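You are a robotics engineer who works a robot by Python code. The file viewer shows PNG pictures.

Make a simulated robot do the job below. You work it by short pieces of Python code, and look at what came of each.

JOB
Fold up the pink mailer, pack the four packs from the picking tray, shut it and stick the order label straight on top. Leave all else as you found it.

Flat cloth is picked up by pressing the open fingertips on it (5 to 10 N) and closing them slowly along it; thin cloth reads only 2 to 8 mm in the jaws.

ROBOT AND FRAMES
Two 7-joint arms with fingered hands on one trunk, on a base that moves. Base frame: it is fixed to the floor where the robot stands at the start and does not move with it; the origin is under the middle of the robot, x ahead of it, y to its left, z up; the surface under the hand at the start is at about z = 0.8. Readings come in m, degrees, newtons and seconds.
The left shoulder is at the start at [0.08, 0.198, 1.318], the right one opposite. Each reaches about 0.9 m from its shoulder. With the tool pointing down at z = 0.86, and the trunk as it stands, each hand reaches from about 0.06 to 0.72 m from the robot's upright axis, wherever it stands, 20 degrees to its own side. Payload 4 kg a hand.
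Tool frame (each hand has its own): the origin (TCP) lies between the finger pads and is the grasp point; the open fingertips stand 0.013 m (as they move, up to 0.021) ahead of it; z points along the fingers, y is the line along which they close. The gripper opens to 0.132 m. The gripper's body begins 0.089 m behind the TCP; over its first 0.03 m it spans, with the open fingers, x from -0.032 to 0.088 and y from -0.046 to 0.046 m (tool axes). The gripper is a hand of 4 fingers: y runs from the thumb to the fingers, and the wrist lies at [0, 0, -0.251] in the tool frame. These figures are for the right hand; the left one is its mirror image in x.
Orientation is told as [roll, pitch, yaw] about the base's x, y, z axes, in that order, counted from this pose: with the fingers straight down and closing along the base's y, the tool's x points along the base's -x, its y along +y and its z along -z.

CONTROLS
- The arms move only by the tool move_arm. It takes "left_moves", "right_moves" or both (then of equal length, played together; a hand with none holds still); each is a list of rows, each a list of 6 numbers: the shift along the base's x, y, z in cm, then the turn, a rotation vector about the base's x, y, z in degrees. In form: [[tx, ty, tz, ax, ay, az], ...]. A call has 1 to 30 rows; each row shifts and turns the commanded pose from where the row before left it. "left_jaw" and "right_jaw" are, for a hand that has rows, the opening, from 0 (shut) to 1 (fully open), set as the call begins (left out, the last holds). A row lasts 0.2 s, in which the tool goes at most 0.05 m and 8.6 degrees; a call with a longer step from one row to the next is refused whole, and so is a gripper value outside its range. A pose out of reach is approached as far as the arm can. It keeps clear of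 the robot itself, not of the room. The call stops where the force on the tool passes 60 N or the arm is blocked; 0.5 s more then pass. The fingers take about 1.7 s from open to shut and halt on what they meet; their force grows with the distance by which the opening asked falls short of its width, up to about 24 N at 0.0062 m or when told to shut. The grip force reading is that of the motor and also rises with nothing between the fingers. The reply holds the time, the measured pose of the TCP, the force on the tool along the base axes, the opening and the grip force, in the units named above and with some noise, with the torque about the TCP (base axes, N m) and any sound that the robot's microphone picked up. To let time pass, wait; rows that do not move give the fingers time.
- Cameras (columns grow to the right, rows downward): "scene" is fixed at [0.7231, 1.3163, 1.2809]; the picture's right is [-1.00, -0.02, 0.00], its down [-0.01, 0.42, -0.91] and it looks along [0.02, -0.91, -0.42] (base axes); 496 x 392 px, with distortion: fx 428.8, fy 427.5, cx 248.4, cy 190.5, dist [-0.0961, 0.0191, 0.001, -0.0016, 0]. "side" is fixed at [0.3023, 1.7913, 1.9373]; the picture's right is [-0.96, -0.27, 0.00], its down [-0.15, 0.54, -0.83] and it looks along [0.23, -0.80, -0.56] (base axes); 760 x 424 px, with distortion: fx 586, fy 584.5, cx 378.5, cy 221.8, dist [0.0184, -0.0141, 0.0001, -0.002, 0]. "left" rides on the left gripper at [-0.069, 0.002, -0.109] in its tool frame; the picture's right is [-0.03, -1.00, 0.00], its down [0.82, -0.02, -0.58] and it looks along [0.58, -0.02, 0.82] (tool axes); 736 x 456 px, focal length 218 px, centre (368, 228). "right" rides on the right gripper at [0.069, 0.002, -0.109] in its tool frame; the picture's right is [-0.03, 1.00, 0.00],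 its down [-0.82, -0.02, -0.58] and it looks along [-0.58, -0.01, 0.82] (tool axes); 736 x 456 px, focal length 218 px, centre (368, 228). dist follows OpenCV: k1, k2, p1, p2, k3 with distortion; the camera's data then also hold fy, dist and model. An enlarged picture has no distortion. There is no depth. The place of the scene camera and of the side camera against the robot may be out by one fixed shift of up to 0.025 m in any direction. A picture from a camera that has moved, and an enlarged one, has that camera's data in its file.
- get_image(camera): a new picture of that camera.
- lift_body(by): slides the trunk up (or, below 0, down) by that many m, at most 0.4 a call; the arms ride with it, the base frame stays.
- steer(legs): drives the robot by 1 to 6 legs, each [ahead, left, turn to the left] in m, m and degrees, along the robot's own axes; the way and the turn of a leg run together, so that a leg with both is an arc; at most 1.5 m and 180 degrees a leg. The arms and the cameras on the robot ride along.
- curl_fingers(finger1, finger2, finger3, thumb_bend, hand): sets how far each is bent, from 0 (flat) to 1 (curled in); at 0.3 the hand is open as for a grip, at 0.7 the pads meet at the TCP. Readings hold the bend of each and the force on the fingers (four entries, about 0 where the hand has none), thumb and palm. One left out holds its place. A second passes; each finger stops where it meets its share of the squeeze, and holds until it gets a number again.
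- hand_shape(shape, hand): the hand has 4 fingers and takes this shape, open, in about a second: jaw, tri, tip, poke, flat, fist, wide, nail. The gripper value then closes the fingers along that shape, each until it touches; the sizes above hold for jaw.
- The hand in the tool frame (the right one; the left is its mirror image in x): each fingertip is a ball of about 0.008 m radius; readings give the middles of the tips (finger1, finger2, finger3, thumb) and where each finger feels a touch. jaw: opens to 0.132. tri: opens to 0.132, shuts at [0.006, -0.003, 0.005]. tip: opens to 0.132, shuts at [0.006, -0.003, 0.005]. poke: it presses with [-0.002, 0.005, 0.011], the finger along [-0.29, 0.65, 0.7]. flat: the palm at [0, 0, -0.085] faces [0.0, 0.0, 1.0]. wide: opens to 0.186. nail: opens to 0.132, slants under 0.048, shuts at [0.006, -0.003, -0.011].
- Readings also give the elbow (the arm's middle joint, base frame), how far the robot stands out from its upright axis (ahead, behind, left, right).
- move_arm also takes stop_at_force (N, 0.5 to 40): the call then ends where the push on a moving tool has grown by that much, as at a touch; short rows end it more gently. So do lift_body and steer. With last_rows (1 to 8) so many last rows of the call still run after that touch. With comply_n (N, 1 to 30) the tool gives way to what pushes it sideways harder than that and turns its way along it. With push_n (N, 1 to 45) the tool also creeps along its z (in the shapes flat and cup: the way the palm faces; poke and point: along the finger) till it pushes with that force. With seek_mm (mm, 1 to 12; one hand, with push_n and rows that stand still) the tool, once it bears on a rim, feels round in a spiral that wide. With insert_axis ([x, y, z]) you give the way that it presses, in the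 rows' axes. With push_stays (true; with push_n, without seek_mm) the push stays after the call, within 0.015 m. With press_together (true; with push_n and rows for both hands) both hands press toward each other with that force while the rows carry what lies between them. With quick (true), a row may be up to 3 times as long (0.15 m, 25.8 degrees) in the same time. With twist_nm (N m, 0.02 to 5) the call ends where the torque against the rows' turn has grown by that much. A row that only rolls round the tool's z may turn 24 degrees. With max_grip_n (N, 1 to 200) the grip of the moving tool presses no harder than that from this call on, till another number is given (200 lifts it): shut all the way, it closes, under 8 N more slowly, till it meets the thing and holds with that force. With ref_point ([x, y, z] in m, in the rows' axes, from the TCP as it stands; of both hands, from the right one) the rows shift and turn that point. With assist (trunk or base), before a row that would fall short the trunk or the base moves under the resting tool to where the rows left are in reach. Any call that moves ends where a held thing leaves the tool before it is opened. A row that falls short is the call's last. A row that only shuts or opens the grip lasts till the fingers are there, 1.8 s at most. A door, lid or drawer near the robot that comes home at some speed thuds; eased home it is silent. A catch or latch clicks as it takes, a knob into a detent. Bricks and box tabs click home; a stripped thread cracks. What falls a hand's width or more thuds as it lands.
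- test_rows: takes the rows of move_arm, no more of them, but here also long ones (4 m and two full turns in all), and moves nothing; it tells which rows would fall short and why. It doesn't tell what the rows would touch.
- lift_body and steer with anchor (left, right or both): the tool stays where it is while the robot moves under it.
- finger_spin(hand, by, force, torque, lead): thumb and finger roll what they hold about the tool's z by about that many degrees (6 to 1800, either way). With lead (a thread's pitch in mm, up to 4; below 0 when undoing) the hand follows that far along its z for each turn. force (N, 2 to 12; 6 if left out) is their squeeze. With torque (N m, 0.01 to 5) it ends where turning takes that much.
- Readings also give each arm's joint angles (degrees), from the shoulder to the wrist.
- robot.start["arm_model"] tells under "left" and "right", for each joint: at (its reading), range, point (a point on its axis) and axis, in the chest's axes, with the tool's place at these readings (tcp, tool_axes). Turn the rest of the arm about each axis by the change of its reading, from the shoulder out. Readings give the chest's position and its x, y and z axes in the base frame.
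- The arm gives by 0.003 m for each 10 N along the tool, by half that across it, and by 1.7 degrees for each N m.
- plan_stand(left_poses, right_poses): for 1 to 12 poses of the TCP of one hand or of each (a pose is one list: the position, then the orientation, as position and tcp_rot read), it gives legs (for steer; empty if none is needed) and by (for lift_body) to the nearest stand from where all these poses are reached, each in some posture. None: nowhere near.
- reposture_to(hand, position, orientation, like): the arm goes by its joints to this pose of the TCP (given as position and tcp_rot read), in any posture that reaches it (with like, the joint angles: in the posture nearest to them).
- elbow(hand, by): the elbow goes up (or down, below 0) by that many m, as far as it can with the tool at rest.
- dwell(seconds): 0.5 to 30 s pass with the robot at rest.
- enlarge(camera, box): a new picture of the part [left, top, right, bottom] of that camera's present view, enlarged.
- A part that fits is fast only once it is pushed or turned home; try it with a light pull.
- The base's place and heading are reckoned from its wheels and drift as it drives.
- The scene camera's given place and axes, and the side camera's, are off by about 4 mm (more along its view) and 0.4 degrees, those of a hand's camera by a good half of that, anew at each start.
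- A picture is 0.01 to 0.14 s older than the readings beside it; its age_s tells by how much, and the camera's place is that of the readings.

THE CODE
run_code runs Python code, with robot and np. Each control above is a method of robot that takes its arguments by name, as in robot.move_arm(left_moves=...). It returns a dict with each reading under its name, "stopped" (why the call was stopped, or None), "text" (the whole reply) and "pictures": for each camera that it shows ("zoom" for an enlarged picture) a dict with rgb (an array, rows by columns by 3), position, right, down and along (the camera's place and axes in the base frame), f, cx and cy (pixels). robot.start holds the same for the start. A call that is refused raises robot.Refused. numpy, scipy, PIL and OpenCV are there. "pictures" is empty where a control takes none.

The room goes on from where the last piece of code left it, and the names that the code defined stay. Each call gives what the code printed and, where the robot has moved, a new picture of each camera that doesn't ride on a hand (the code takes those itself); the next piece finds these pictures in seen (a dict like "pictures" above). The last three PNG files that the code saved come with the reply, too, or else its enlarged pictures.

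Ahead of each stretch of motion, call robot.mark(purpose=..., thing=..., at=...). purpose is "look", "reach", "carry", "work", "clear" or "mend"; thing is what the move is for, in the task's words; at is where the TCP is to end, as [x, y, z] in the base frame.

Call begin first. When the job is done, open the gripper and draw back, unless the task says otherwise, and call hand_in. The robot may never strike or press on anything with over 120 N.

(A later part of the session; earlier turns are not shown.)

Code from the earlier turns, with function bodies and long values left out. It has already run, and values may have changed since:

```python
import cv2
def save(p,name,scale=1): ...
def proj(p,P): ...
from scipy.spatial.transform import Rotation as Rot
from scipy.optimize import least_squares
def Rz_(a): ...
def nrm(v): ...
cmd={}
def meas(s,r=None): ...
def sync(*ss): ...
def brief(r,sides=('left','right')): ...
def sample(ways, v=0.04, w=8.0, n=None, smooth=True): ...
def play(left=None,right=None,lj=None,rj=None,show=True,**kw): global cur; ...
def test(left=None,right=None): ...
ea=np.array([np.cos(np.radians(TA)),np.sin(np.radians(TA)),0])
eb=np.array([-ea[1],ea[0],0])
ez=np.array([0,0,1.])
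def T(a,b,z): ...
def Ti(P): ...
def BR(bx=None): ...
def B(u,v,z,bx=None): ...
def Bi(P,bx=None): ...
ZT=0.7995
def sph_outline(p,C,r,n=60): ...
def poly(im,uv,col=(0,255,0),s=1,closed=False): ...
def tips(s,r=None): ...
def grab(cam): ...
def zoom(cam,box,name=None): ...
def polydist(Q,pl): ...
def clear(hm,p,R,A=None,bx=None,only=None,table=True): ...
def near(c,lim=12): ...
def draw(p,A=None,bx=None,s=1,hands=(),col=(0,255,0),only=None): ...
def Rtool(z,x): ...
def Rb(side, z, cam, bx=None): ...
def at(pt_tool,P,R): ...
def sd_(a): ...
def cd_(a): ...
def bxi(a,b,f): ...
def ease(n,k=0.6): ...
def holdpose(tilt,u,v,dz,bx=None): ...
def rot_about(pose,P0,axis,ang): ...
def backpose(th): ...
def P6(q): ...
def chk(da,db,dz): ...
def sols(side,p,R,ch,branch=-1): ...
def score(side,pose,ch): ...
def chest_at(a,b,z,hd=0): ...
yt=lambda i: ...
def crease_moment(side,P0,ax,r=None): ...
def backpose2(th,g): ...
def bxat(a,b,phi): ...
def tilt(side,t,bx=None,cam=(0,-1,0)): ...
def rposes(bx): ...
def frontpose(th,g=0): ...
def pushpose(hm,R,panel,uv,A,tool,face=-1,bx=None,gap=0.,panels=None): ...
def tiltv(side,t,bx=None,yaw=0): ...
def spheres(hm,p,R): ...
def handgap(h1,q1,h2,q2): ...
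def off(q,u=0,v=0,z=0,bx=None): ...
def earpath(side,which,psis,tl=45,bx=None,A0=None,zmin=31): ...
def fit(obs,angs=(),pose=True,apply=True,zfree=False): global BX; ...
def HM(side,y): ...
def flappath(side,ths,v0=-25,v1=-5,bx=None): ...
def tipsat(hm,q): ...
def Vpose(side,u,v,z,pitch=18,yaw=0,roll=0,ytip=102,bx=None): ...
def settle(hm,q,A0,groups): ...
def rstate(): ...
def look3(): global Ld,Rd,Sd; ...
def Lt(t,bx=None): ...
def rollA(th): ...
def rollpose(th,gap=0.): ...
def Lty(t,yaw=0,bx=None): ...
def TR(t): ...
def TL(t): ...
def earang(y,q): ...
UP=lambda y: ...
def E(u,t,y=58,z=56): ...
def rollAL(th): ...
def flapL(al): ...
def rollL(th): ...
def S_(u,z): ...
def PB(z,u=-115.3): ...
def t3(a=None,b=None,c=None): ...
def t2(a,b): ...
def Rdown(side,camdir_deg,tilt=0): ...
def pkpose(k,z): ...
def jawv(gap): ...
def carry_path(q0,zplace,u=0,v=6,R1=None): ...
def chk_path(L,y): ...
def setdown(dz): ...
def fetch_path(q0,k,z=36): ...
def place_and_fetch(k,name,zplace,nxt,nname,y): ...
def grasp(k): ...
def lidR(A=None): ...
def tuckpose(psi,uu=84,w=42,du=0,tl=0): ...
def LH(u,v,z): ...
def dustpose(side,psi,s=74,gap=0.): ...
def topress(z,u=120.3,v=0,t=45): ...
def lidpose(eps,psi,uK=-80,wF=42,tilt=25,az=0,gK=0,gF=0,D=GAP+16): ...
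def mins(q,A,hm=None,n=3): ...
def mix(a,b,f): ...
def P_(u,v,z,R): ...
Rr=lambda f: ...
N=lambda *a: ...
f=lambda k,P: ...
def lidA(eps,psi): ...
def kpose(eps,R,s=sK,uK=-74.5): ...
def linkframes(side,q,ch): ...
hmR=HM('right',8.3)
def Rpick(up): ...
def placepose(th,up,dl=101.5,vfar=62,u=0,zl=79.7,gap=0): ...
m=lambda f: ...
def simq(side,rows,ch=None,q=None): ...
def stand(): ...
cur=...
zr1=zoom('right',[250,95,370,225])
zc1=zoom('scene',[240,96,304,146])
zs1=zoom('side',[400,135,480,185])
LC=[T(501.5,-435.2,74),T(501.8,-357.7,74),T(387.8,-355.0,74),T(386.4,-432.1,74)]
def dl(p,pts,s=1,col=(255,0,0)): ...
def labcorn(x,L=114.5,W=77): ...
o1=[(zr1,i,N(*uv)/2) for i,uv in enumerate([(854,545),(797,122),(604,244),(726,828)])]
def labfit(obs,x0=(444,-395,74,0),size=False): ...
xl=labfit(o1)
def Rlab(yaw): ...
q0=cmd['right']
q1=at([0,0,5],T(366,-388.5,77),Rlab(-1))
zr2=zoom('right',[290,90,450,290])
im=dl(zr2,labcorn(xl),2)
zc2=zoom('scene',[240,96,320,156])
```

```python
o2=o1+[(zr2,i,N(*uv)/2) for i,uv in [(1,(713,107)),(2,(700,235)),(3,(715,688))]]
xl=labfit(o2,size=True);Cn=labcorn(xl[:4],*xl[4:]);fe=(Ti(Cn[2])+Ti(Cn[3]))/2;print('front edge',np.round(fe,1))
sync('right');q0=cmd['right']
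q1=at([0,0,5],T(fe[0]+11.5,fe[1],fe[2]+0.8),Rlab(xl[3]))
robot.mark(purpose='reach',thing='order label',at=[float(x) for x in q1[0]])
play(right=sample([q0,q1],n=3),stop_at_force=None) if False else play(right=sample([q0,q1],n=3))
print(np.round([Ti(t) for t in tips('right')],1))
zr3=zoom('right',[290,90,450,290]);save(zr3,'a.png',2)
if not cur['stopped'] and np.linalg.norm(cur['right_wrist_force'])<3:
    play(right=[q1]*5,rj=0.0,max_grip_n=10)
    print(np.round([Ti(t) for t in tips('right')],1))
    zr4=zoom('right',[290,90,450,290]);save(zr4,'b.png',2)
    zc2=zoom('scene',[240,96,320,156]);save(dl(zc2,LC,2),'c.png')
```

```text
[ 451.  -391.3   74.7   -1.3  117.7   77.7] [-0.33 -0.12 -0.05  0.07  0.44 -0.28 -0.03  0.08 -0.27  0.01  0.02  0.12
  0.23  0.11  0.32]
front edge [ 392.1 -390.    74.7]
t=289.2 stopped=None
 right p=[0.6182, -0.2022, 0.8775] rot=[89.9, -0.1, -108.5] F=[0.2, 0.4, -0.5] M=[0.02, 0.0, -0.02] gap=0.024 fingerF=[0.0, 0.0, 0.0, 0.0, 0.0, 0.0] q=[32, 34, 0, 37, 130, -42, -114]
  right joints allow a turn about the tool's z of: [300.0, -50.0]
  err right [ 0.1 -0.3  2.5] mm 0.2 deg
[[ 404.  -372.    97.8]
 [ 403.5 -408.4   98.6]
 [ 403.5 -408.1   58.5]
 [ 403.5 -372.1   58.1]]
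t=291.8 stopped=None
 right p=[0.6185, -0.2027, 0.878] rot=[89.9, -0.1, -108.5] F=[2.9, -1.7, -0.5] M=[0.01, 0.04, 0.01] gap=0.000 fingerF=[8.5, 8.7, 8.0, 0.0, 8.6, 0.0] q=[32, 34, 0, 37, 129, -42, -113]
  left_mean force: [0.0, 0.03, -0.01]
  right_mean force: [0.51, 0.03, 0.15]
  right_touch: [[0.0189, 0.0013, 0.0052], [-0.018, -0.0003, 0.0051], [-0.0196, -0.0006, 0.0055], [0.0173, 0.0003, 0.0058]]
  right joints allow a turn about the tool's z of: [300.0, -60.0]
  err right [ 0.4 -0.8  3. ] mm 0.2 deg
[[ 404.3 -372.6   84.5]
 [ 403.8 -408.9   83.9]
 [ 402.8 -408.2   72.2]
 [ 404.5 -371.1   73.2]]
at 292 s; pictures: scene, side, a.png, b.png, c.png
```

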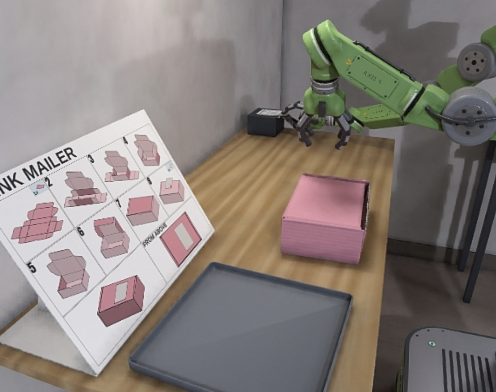

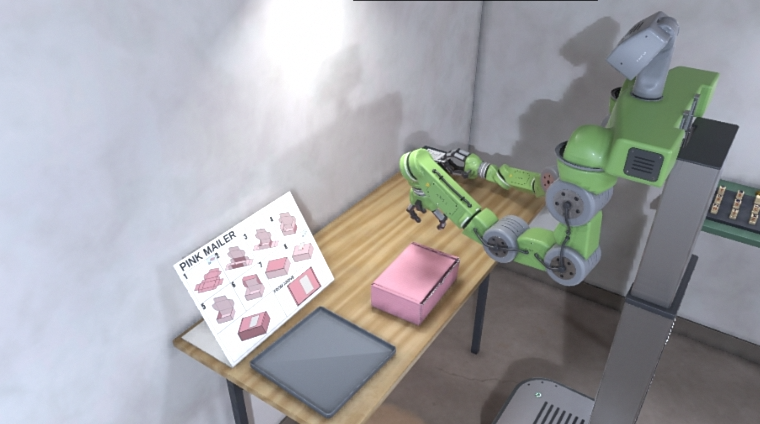

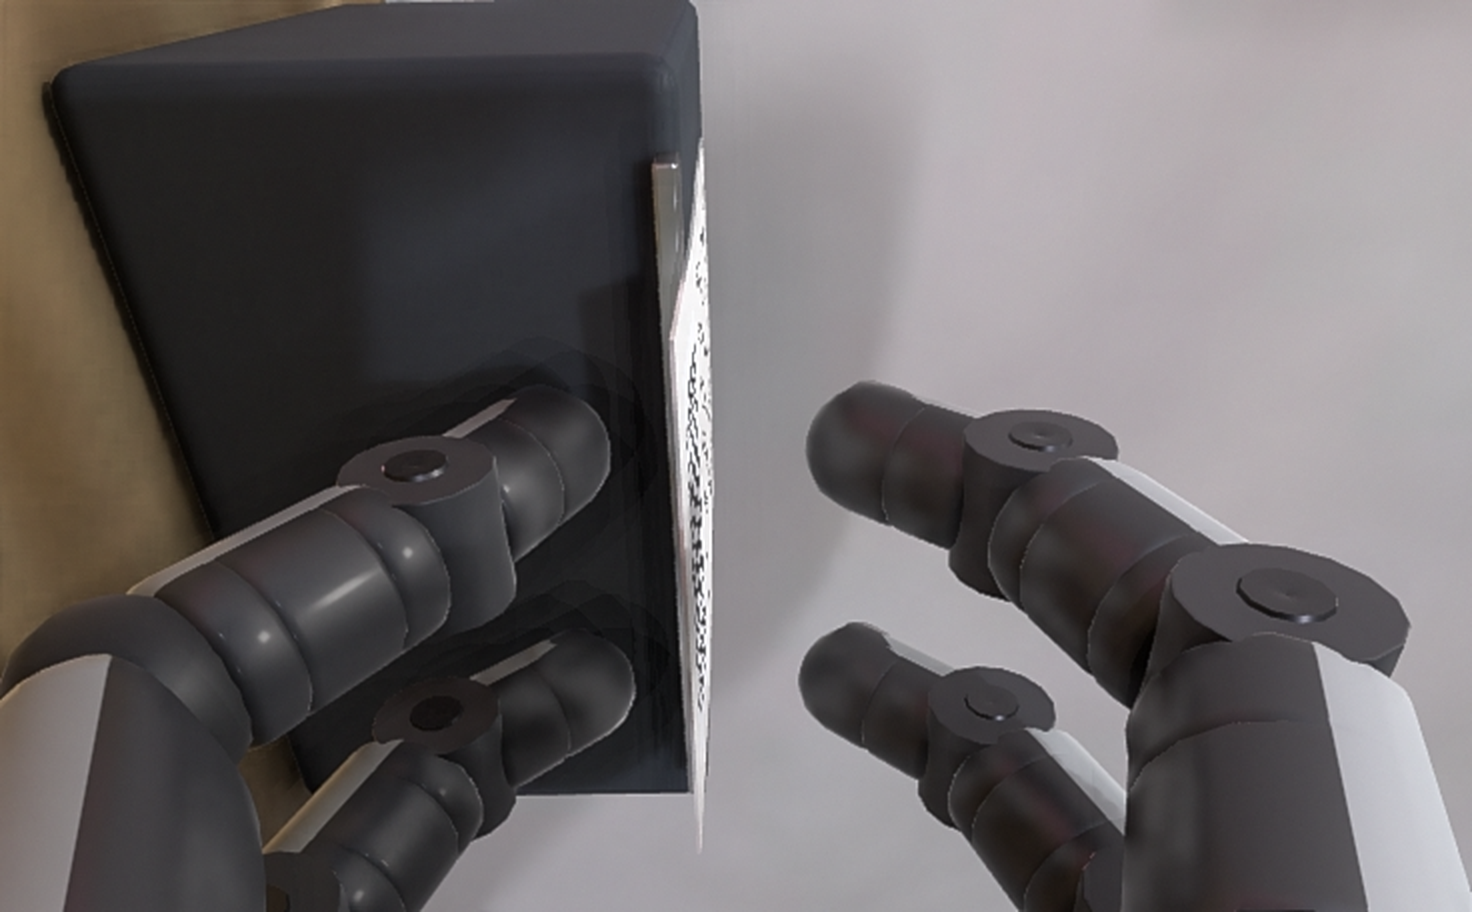

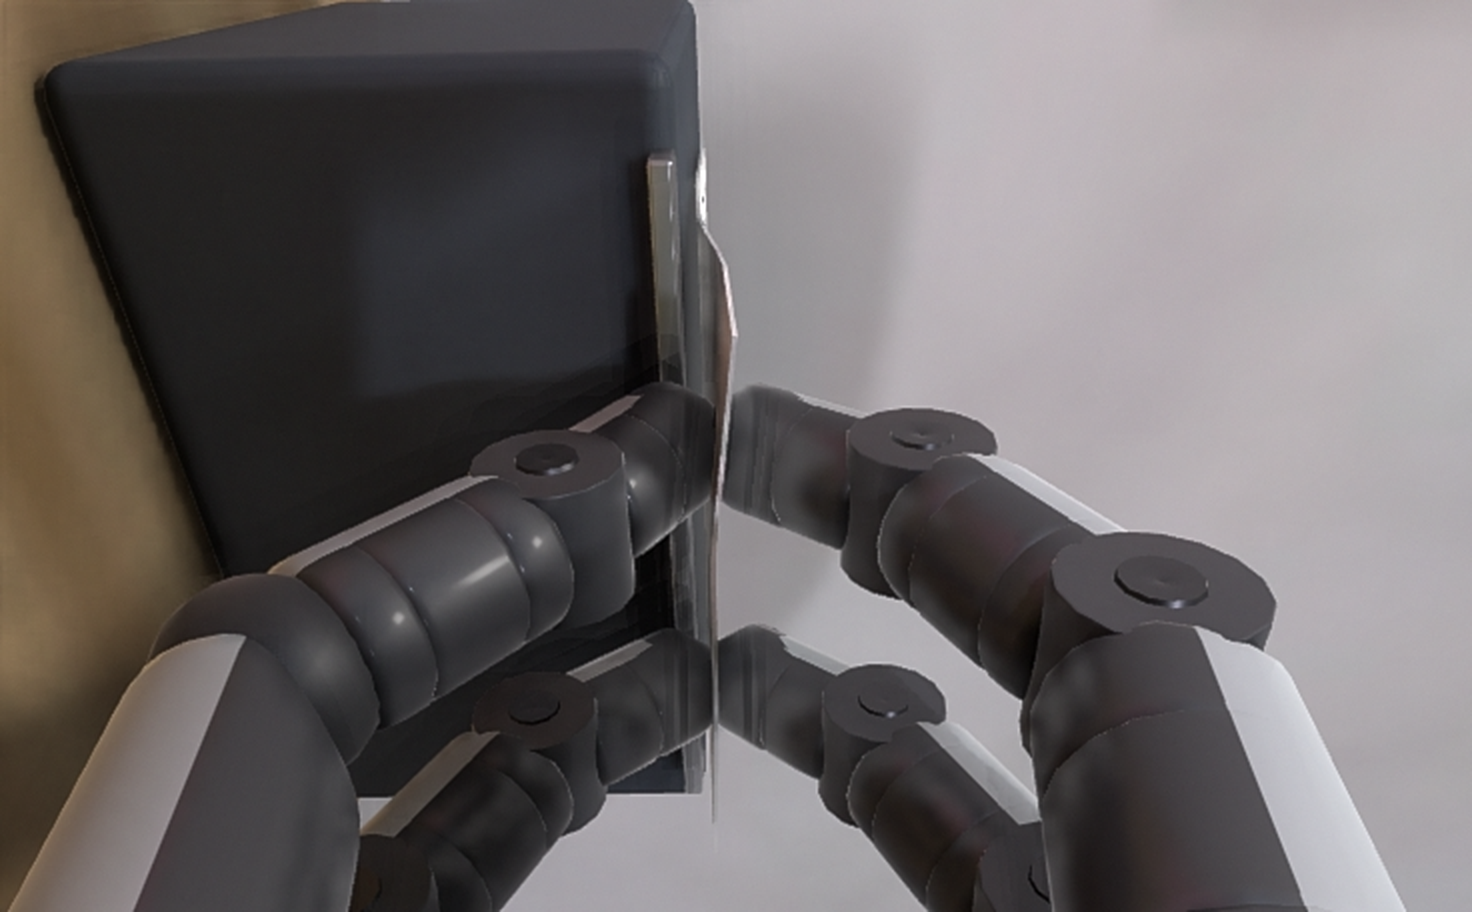

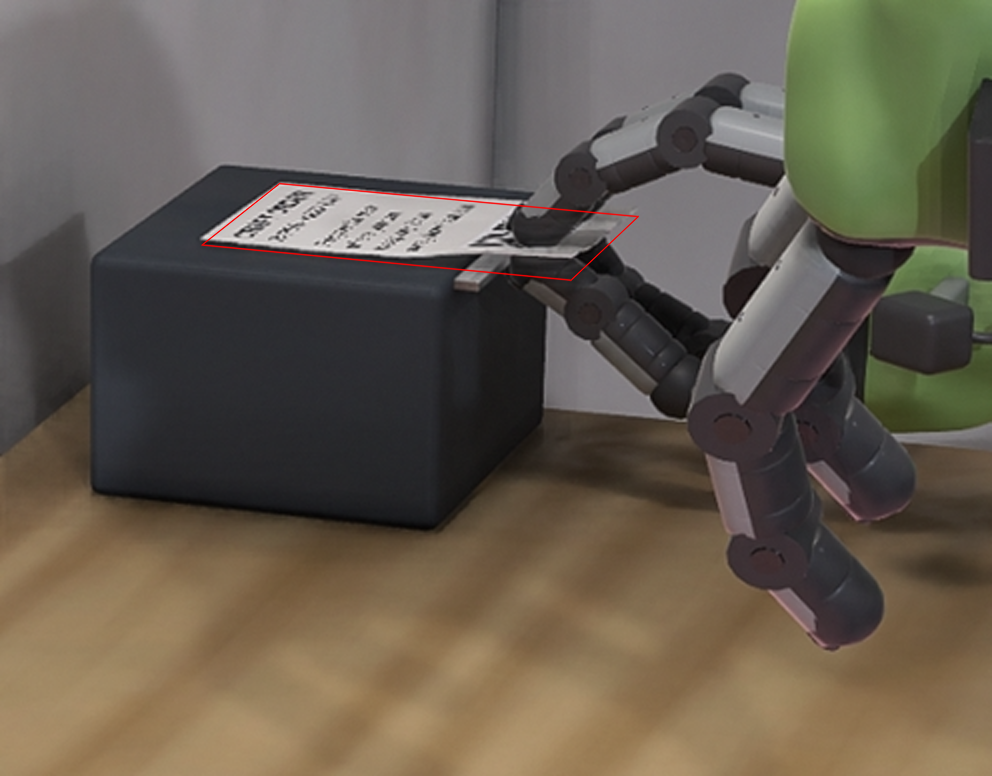

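```python
sync('right');q0=cmd['right'];Pp=Ti(q0[0]+q0[1]@N(0,0,5)/1000);print(Pp)
def Rpitch(th,yaw=-1.3): return Rz_(yaw)@Rtool(ea*cd_(th)-ez*sd_(th),eb)
def peel(dz,th): 
    return at([0,0,5],T(Pp[0]+0.33*max(0,dz-2),Pp[1],Pp[2]+dz),Rpitch(th))
ways=[q0,peel(8,12),peel(18,24),peel(32,32),peel(48,34),peel(72,34)]
for q in ways:
    W,r=spheres(hmR,*q);X=np.array([Ti(w) for w in W]);d=np.hypot(np.maximum(416-X[:,0],0),np.maximum(X[:,2]-75,0))-r;print(np.round(Ti(q[0])),'printer gap %.1f'%d.min())
rows=sample(ways,v=0.006,w=4);print(len(rows))
robot.mark(purpose='work',thing='order label (peel it off the printer)',at=[float(x) for x in ways[-1][0]])
play(right=rows,stop_at_force=8)
print(np.round([Ti(t) for t in tips('right')],1))
zr4=zoom('right',[220,40,520,330]);save(zr4,'b.png',2)
zc2=zoom('scene',[236,76,326,146]);save(dl(zc2,LC,2),'c.png')
```

```text
[ 404.2381 -390.6821   78.4913]
[ 399. -391.   79.] printer gap 3.4
[ 401. -391.   88.] printer gap 3.6
[ 405. -391.   99.] printer gap 8.8
[ 410. -391.  113.] printer gap 21.0
[ 415. -391.  129.] printer gap 36.6
[ 423. -391.  153.] printer gap 60.6
16
t=295.8 stopped=None
 right p=[0.6399, -0.2092, 0.9508] rot=[56.2, 0.2, -108.8] F=[1.3, -0.1, -0.1] M=[0.06, 0.01, -0.01] gap=0.000 fingerF=[9.2, 8.6, 9.3, 0.0, 9.9, 0.2] q=[28, 26, 49, 19, 46, -52, -26]
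  right_touch: [[0.019, 0.001, 0.0035], [-0.0182, 0.0002, 0.005], [-0.0175, -0.0012, 0.0048], [0.0175, 0.0006, 0.0058]]
  right joints allow a turn about the tool's z of: [200.0, -150.0]
  err right [-1.5  0.6 -2. ] mm 0.3 deg
[[ 430.1 -372.8  153.5]
 [ 428.2 -408.8  153. ]
 [ 420.9 -407.9  143.8]
 [ 423.2 -370.8  144.2]]
at 296 s; pictures: scene, side, b.png, c.png
```

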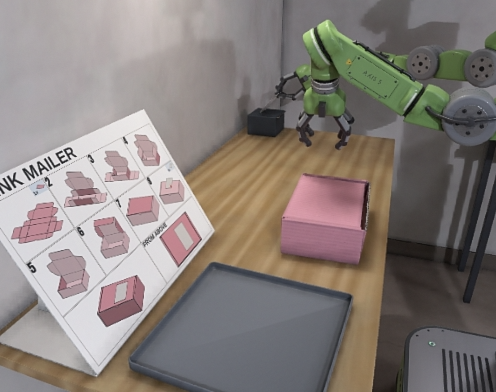

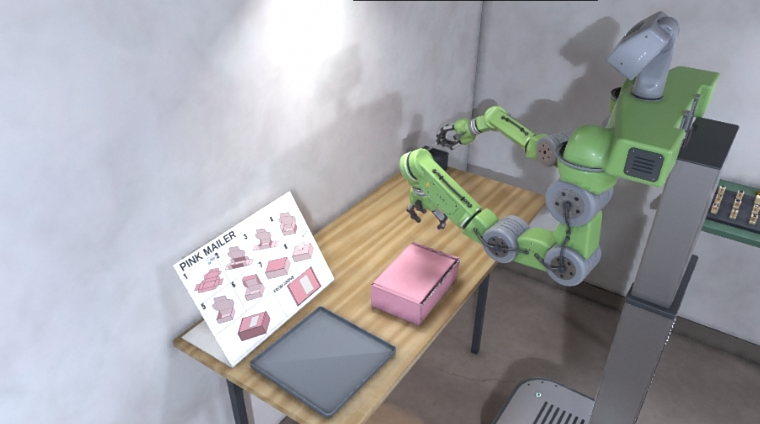

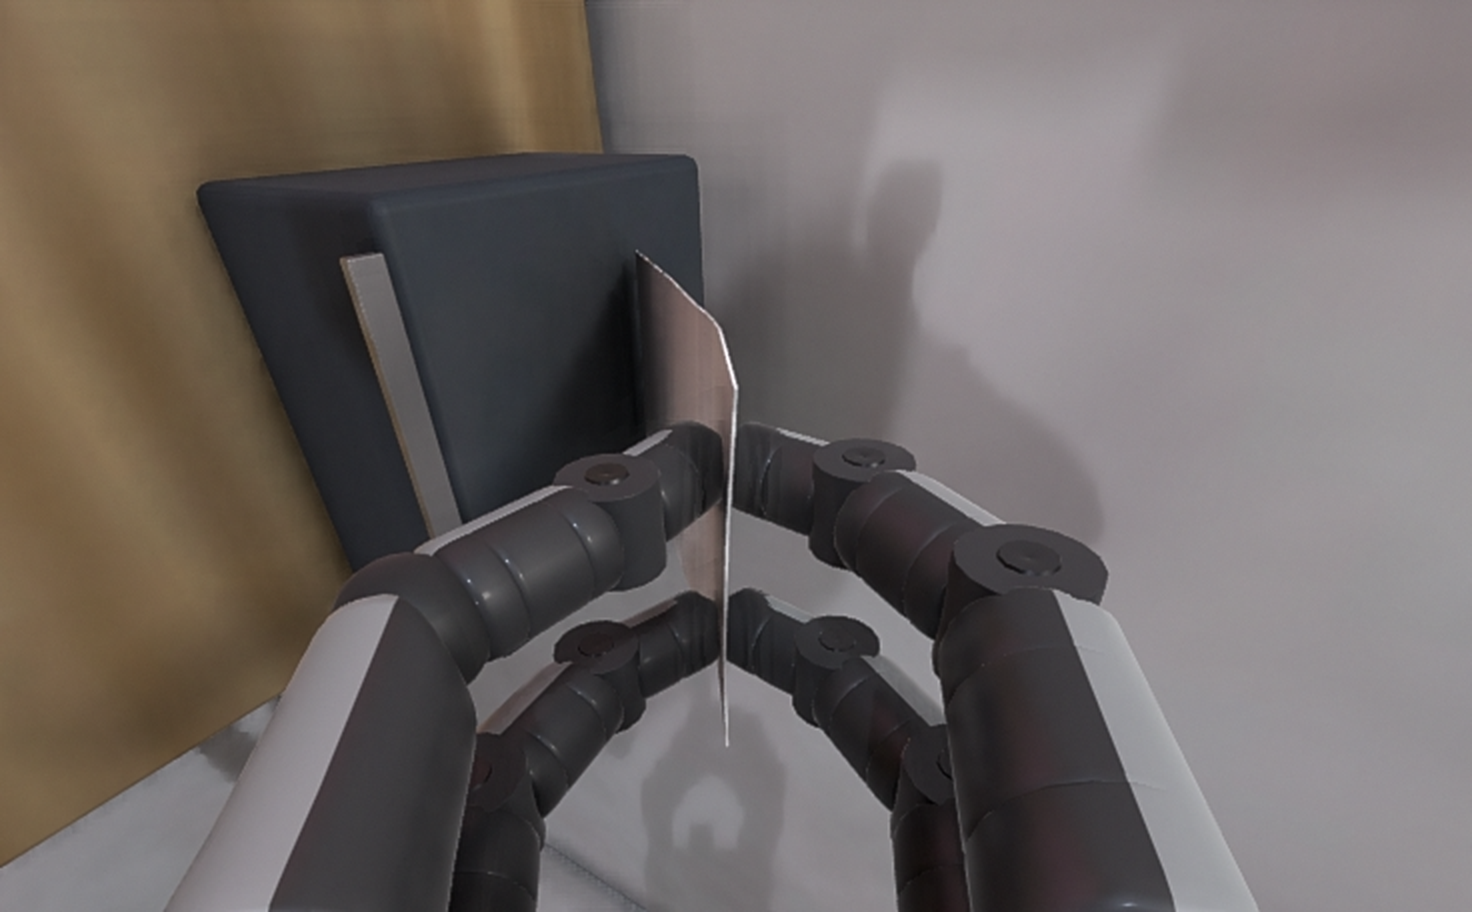

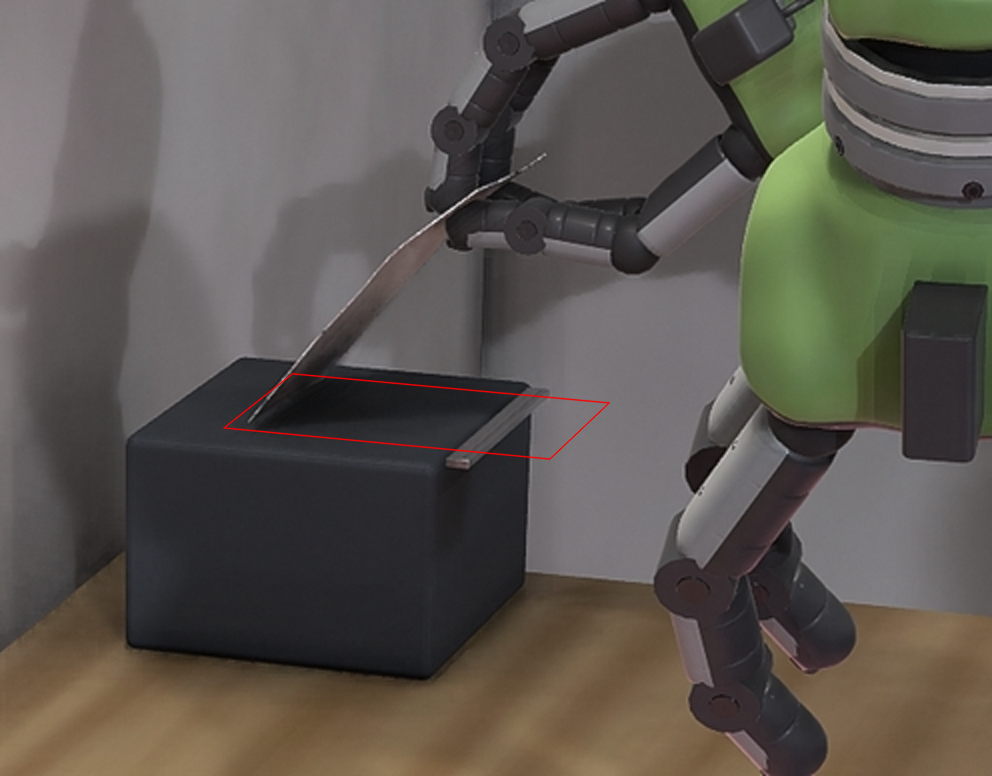

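```python
Pm,Rm=meas('right')
def chainpts(ang,x0=0,z0=-6.5,yaw=0,y0=0,n=4,L=114.5):
    # label in the right tool's frame: front edge at tool z=z0, segment angles (deg, + towards -y)
    P=[N(x0,y0,z0)];Ry=Rot.from_euler('y',yaw,degrees=True).as_matrix()
    for a in ang: P.append(P[-1]+Ry@N(0,-sd_(a),cd_(a))*L/n)
    return np.array(P),Ry@N(1,0,0)
def chainW(x,pose,W=77):
    P,ex=chainpts(x[:4],*x[4:8]);return [pose[0]+(P+s*ex*W/2)@pose[1].T/1000 for s in(1,-1)]
ob=[(zr4,0,0,N(736,386)/2),(zr4,0,4,N(637,251)/2),(zr4,1,0,N(727,745)/2),(zr4,0,1,N(720,328)/2)]
def resf(x):
    E=chainW(x,(Pm,Rm));r=[]
    for p,s,i,uv in ob: r+=list((proj(p,E[s][i])-uv)*((E[s][i]-p['position'])@p['along'])/p['f']*1000)
    return np.r_[r,(x[2]-x[1]*1.45)*0.1,(x[3]-x[2]*1.08)*.1,x[0]*.1,x[6]*.3]
o=least_squares(resf,[0,10,15,17,0,-6.5,0,0]);print(np.round(o.x,1),np.round(o.fun,1))
E=chainW(o.x,(Pm,Rm));print(np.round([Ti(p) for p in E[0]],1))
zr5=zoom('right',[330,105,400,190]);im=cv2.resize(zr5['rgb'],None,fx=2,fy=2,interpolation=cv2.INTER_CUBIC)
for e in E:
    for uv in proj(zr5,e): cv2.circle(im,tuple(int(c) for c in uv*2),4,(255,0,0),1)
save(im,'a.png')
zc3=zoom('scene',[252,84,292,120]);save(zc3,'b.png',2)
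for cam_,nm in (((0,1,0),'far'),((0,-1,0),'front'),((1,0,0),'right')):
    ql=at([0,0,5],B(0,34,87),Rb('left',(0,0,-1),cam_))
    for a0,b0 in [(-400,300),(-430,320),(-430,360)]:
        print(nm,a0,b0,[(int(m),np.round(q).astype(int).tolist()) for m,q in sols('left',*ql,chest_at(a0,b0,1.274))[:1]])
for th,hh in ((35,22),(40,19),(45,17),(50,15)):
    R=Rtool(BR()@N(0,cd_(th),-sd_(th)),BR()@N(-1,0,0));q=at([0,0,5],B(0,-36,79+hh),R)
    print(th,hh,near(clear(hmR,*q),12),near(clear(HM('right',13),*q),12),[handgap(HM('left',23),at([0,0,5],B(0,34,87),Rb('left',(0,0,-1),c)),hmR,q) for c in((0,1,0),(0,-1,0))],[(int(m),np.round(q).astype(int).tolist()) for m,q in sols('right',*q,chest_at(-430,320,1.274))[:1]])
```

```text
[ 2.  12.1 17.5 19.   1.2 -9.7  0.2  3.5] [-1.6 -0.3 -0.  -0.1  1.5  0.1  0.1  0.4  0.   0.   0.2  0.1]
[[ 416.4 -350.6  159.8]
 [ 439.6 -351.   143.1]
 [ 459.5 -351.4  122.6]
 [ 477.4 -351.6  100.2]
 [ 494.7 -351.9   77.4]]
far -400 300 [(13, [-25, 20, 63, 15, 42, -122, 159])]
far -430 320 [(12, [-25, 34, 44, 20, 42, -122, 159])]
far -430 360 [(11, [-29, 41, 37, 17, 39, -117, 160])]
front -400 300 [(30, [-25, 22, 49, 34, 49, -133, -14])]
front -430 320 [(28, [-25, 39, 21, 47, 51, -135, -12])]
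front -430 360 [(34, [-29, 46, 16, 42, 47, -130, -12])]
right -400 300 [(26, [-25, 21, 54, 29, 47, -130, 74])]
right -430 320 [(33, [-25, 36, 31, 37, 48, -131, 75])]
right -430 360 [(35, [-29, 45, 19, 39, 46, -128, 77])]
35 22 {'lid': (8.4, 'thT'), 'front': (8.7, 'thm'), 'tuck': (11.1, 'thm')} {'lid': (4.6, 'thT'), 'front': (6.4, 'thm'), 'tuck': (8.7, 'thm')} [(31, 'f3m', 'f2T'), (27, 'cam', 'f2p')] [(34, [-31, -31, 42, 101, -6, -73, 51])]
40 19 {'lid': (5.9, 'thT'), 'front': (9.7, 'thm'), 'tuck': (11.3, 'thm')} {'lid': (2.3, 'thT'), 'front': (7.2, 'thm'), 'tuck': (8.9, 'thm')} [(31, 'f3m', 'f2T'), (25, 'cam', 'f2p')] [(36, [-29, -29, 44, 99, 1, -81, 50])]
45 17 {'lid': (4.4, 'thT'), 'front': (11.4, 'f3m')} {'lid': (1.1, 'f3T'), 'front': (9.1, 'f3m'), 'tuck': (9.7, 'thm')} [(31, 'f3d', 'f2T'), (18, 'cam', 'palm')] [(38, [-28, -27, 46, 97, 7, -89, 50])]
50 15 {'lid': (2.9, 'thT')} {'lid': (-0.1, 'thT'), 'tuck': (10.3, 'f3d'), 'front': (10.7, 'f3m')} [(30, 'f3d', 'f2T'), (10, 'cam', 'palm')] [(41, [-27, -24, 48, 94, 14, -96, 51])]
at 296 s; pictures: a.png, b.png
```

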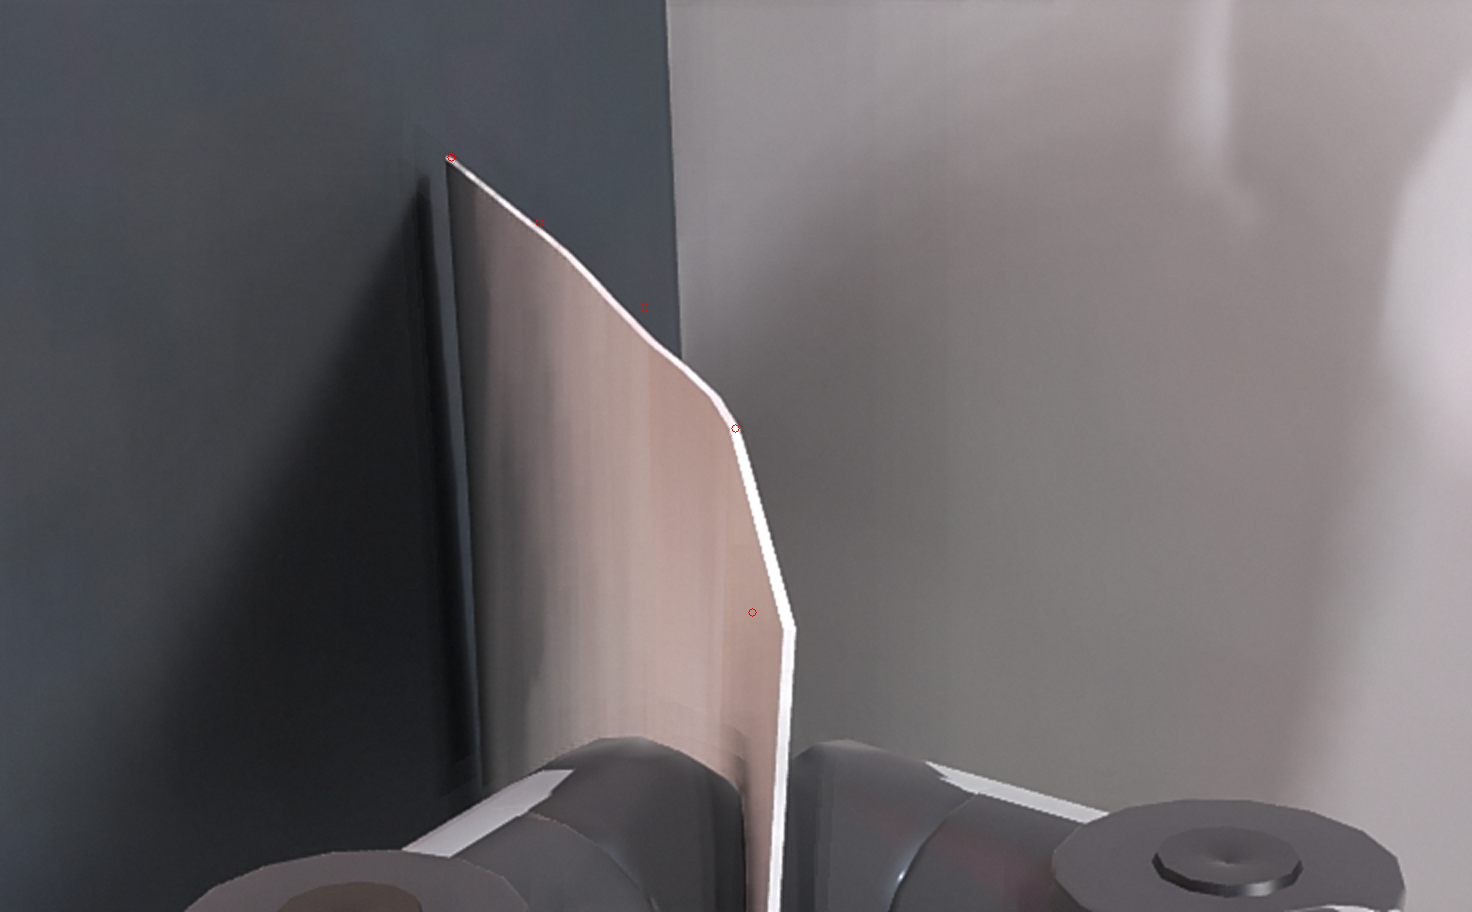

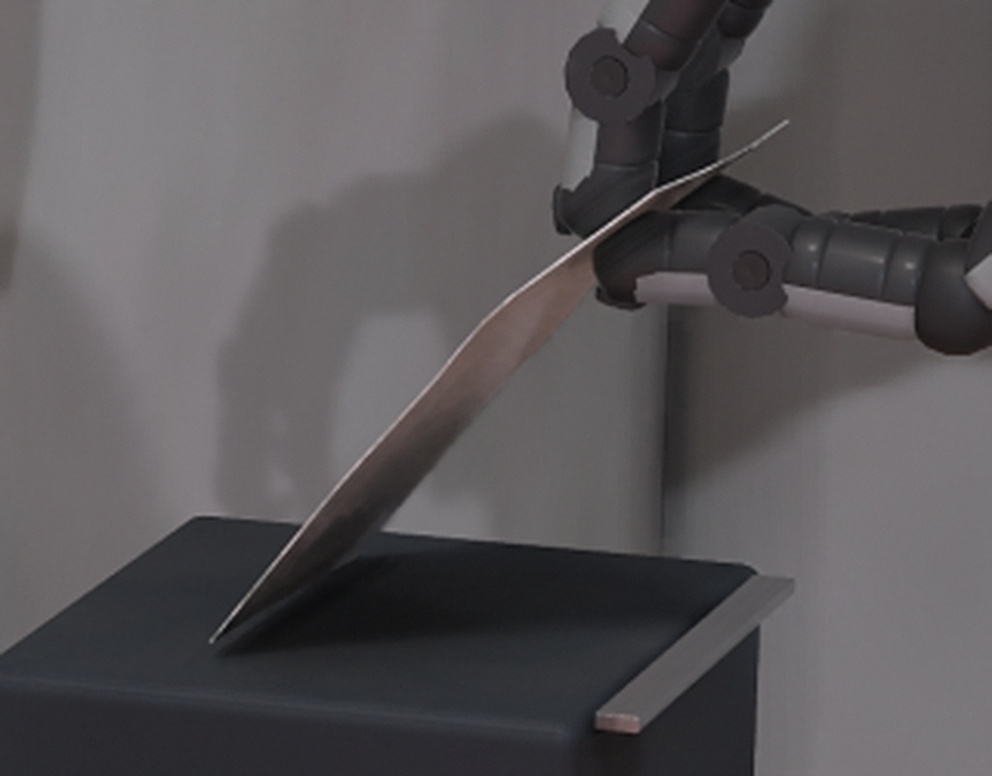

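```python
from scipy.optimize import minimize
def elastica(th,h=None,K=2.5,L=101.,n=14):
    ds=L/n
    def shape(a): return np.r_[0,np.cumsum(np.cos(a))*ds],np.r_[0,-np.cumsum(np.sin(a))*ds]
    def E(a):
        x,z=shape(a);d=np.diff(np.r_[np.radians(th),a]);w=np.r_[2,np.ones(n-1)]
        return 0.5*(w*d*d).sum()*L/ds+K*((z[1:]+z[:-1])/2).sum()*ds/L/L
    cons=[] if h is None else [dict(type='ineq',fun=lambda a:(shape(a)[1]+h)/L)]
    a0=np.full(n,np.radians(th) if h is None else np.arcsin(min(.8,h/L*.8)))
    o=minimize(E,a0,constraints=cons,method='SLSQP',options=dict(maxiter=300,ftol=1e-10));return (*shape(o.x),np.degrees(o.x))
for K in (2.2,2.6,3):
    x,z,a=elastica(34,K=K);print(K,round(x[-1],1),round(z[-1],1),round(a[-1],1))
for th in (10,15,20):
    x,z,a=elastica(th,K=2.6);print(th,round(x[-1],1),round(z[-1],1),round(a[-1],1))
AF,BF=-420,320
(a0,b0),hd=stand();SH=((a0-AF)*ea+(b0-BF)*eb)/1000
def Rlay(th,yaw=0): return Rtool(BR()@Rz_(yaw)@N(0,cd_(th),-sd_(th)),BR()@Rz_(yaw)@N(-1,0,0))
Rfront=Rb('left',(0,0,-1),(0,-1,0))
sync();rp=cmd['right'];lp=cmd['left']
rpre=at([0,0,5],B(0,-28,168)+SH,Rlay(15));lpre=(B(0,92,172)+SH,Rfront)
print(np.round(Ti(rpre[0])),np.round(Ti(lpre[0])))
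m=lambda f:mix(rp,rpre,f)[1]
Wr=[rp,(T(408,-380,178),m(0.1)),(T(300,-290,195),m(0.35)),(T(190,-130,185),m(0.7)),rpre]
Rrows=sample(Wr,v=0.036,w=8)
Lrows=sample([lp,(T(255,105,178),mix(lp,lpre,0.5)[1]),lpre],n=len(Rrows))
sr=simq('right',Rrows);sl=simq('left',Lrows)
def labsph(pose):
    th=np.degrees(np.arcsin(-pose[1][2,2]));x,z,a=elastica(th,K=2.6);P0=pose[0]+pose[1]@N(0,0,5)/1000;d=nrm(pose[1][:,2]*[1,1,0])
    return np.array([P0+(d*xx+ez*zz+pose[1][:,0]*s)/1000 for xx,zz in zip(x,z) for s in(-38,0,38)])
for rq,(q,e),l,(q2,e2) in zip(Rrows,sr,Lrows,sl):
    W,r=spheres(HM('left',30),*l);Lb=labsph(rq);dlab=(np.linalg.norm(W[:,None]-Lb,axis=-1)*1000-r[:,None]).min()
    print(np.round(Ti(rq[0])),np.round(q).astype(int),'|',np.round(q2).astype(int),handgap(HM('left',30),l,hmR,rq),'lab gap %.0f low %.0f'%(dlab,(Lb[:,2].min()-ZT)*1000))
r=test(left=Lrows,right=Rrows)
```

```text
2.2 71.1 -71.4 48.7
2.6 69.0 -73.3 50.8
3 67.0 -75.0 52.7
10 89.8 -45.0 32.0
15 86.2 -51.7 36.1
20 82.2 -57.9 40.0
[169.  33. 169.] [293.  38. 172.]
[ 406. -378.  179.] [ 28  17  59  22  47 -56 -23] | [  -5    1   73   43   86 -148   73] (392, 'cam', 'cam') lab gap 475 low 105
[ 382. -360.  186.] [ 28   6  67  27  47 -57 -21] | [  -6    7   69   41   86 -150   68] (364, 'cam', 'cam') lab gap 443 low 114
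[ 353. -338.  191.] [ 27  -6  75  34  47 -59 -20] | [  -7   12   65   38   86 -151   64] (332, 'cam', 'cam') lab gap 405 low 120
[ 323. -313.  194.] [ 26 -18  82  41  47 -58 -19] | [  -7   17   61   37   85 -153   59] (301, 'cam', 'cam') lab gap 367 low 124
[ 297. -287.  195.] [ 25 -29  87  48  46 -57 -18] | [  -8   22   56   36   85 -154   54] (272, 'cam', 'cam') lab gap 330 low 126
[ 274. -260.  194.] [ 23 -40  89  55  44 -54 -18] | [  -9   27   52   36   83 -155   49] (247, 'cam', 'cam') lab gap 295 low 127
[ 250. -232.  193.] [ 20 -50  91  63  42 -51 -17] | [ -10   31   47   36   82 -155   44] (223, 'cam', 'cam') lab gap 260 low 127
[ 228. -203.  191.] [ 17 -59  91  70  38 -46 -16] | [ -12   34   43   37   81 -156   39] (202, 'cam', 'cam') lab gap 225 low 127
[ 209. -173.  188.] [ 12 -65  88  78  32 -41 -12] | [ -13   38   38   38   79 -156   33] (184, 'cam', 'cam') lab gap 188 low 126
[ 194. -141.  186.] [  5 -64  79  87  22 -39  -2] | [ -14   41   33   40   77 -156   28] (169, 'cam', 'cam') lab gap 151 low 125
[ 184. -109.  183.] [ -3 -65  75  91   8 -36  11] | [ -16   45   28   41   74 -155   22] (139, 'f1m', 'f1T') lab gap 113 low 124
[176. -75. 180.] [-12 -65  73  92  -9 -35  28] | [ -17   48   22   43   71 -153   15] (112, 'f1m', 'f1T') lab gap 77 low 122
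[170. -40. 177.] [-21 -62  70  93 -24 -39  45] | [ -19   52   17   45   67 -151    8] (92, 'f1m', 'f1T') lab gap 49 low 121
[168.  -4. 173.] [-30 -57  66  92 -34 -44  58] | [ -20   55   12   46   62 -148    0] (84, 'cam', 'f1p') lab gap 47 low 119
[169.  33. 169.] [-37 -51  64  89 -40 -50  67] | [ -22   58    7   46   57 -145   -8] (82, 'cam', 'f2p') lab gap 43 low 116
every row is in reach
left fingertips at the last pose, as now bent (base frame): [[0.617, 0.208, 0.967], [0.652, 0.198, 0.967], [0.67, 0.267, 0.967], [0.636, 0.277, 0.967]]
right fingertips at the last pose, as now bent (base frame): [[0.536, 0.286, 0.974], [0.526, 0.252, 0.973], [0.523, 0.253, 0.962], [0.534, 0.288, 0.963]]
at 296 s; pictures: scene, side
```

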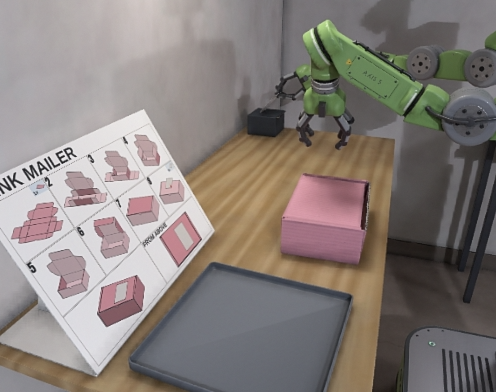

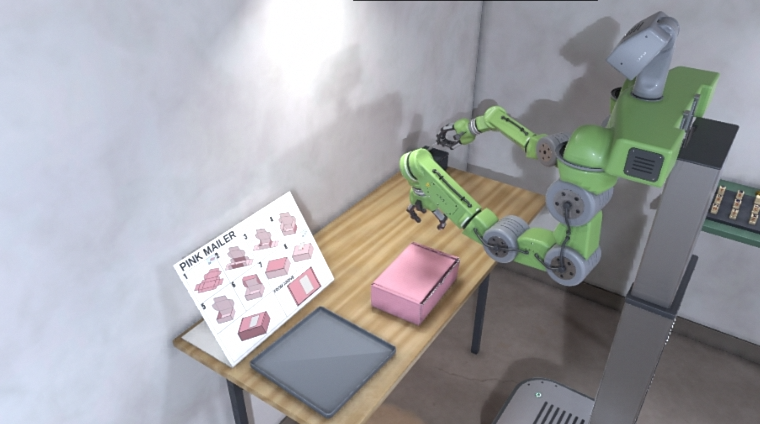

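```python
robot.mark(purpose='carry',thing='order label',at=[float(x) for x in B(0,-36,100)])
play(left=Lrows,right=Rrows,lj=jawv(32))
if not cur['stopped']:
    (a0,b0),hd=stand();d=Rz_(-hd)@((AF-a0)*ea+(BF+5-b0)*eb)/1000
    cur=robot.steer(legs=[[float(d[0]),float(d[1]),0.0]]);sync();brief(cur);print(stand(),np.round(Bi(meas('right')[0])),np.round(Bi(meas('left')[0])))
pl=grab('left');pr=grab('right')
save(draw(pl,s=1.5,only=['lid','sL','sR','front']),'a.png');save(draw(pr,s=1.5,only=['lid','sL','sR','front']),'b.png')
zc=zoom('scene',[262,120,392,240]);save(draw(zc,s=2,only=['lid']),'c.png')
```

```text
t=298.7 stopped=stopped in row 9 (right hand): the arm was blocked (upper arm on the robot's body); the commanded pose is now the measured one
 left p=[0.6237, 0.3179, 0.9784] rot=[4.9, -13.9, -146.5] F=[0.0, -0.3, -0.9] M=[0.02, 0.02, 0.0] gap=0.032 fingerF=[0.0, 0.0, 0.1, 0.1, 0.0, 0.0] q=[-11, 29, 54, 30, 77, -149, 40]
 right p=[0.5301, -0.0171, 0.9949] rot=[64.9, 0.0, -107.2] F=[0.4, 0.3, 0.8] M=[-0.01, -0.01, -0.01] gap=0.000 fingerF=[9.1, 8.4, 7.9, 0.0, 8.6, 0.0] q=[21, -44, 86, 64, 42, -54, -15]
  right_touch: [[0.0198, 0.0012, 0.0048], [-0.0183, -0.0013, 0.004], [-0.0179, -0.001, 0.0053], [0.018, 0.0013, 0.0045]]
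  left joints allow a turn about the tool's z of: [220.0, -150.0]
  right joints allow a turn about the tool's z of: [0.0, -170.0]
  the right upper arm leant on something, up to 124 N: 
  hardest press of base, trunk or arm so far: 117 N
  stops so far: 1
  stopped in row 9 (right hand): the arm was blocked (upper arm on the robot's body); the commanded pose is now the measured one
  err left [0. 0. 0.] mm 0.0 deg
  err right [0. 0. 0.] mm 0.0 deg
at 299 s; hardest press of base, trunk or arm so far: 117 N; pictures: scene, side, a.png, b.png, c.png
```

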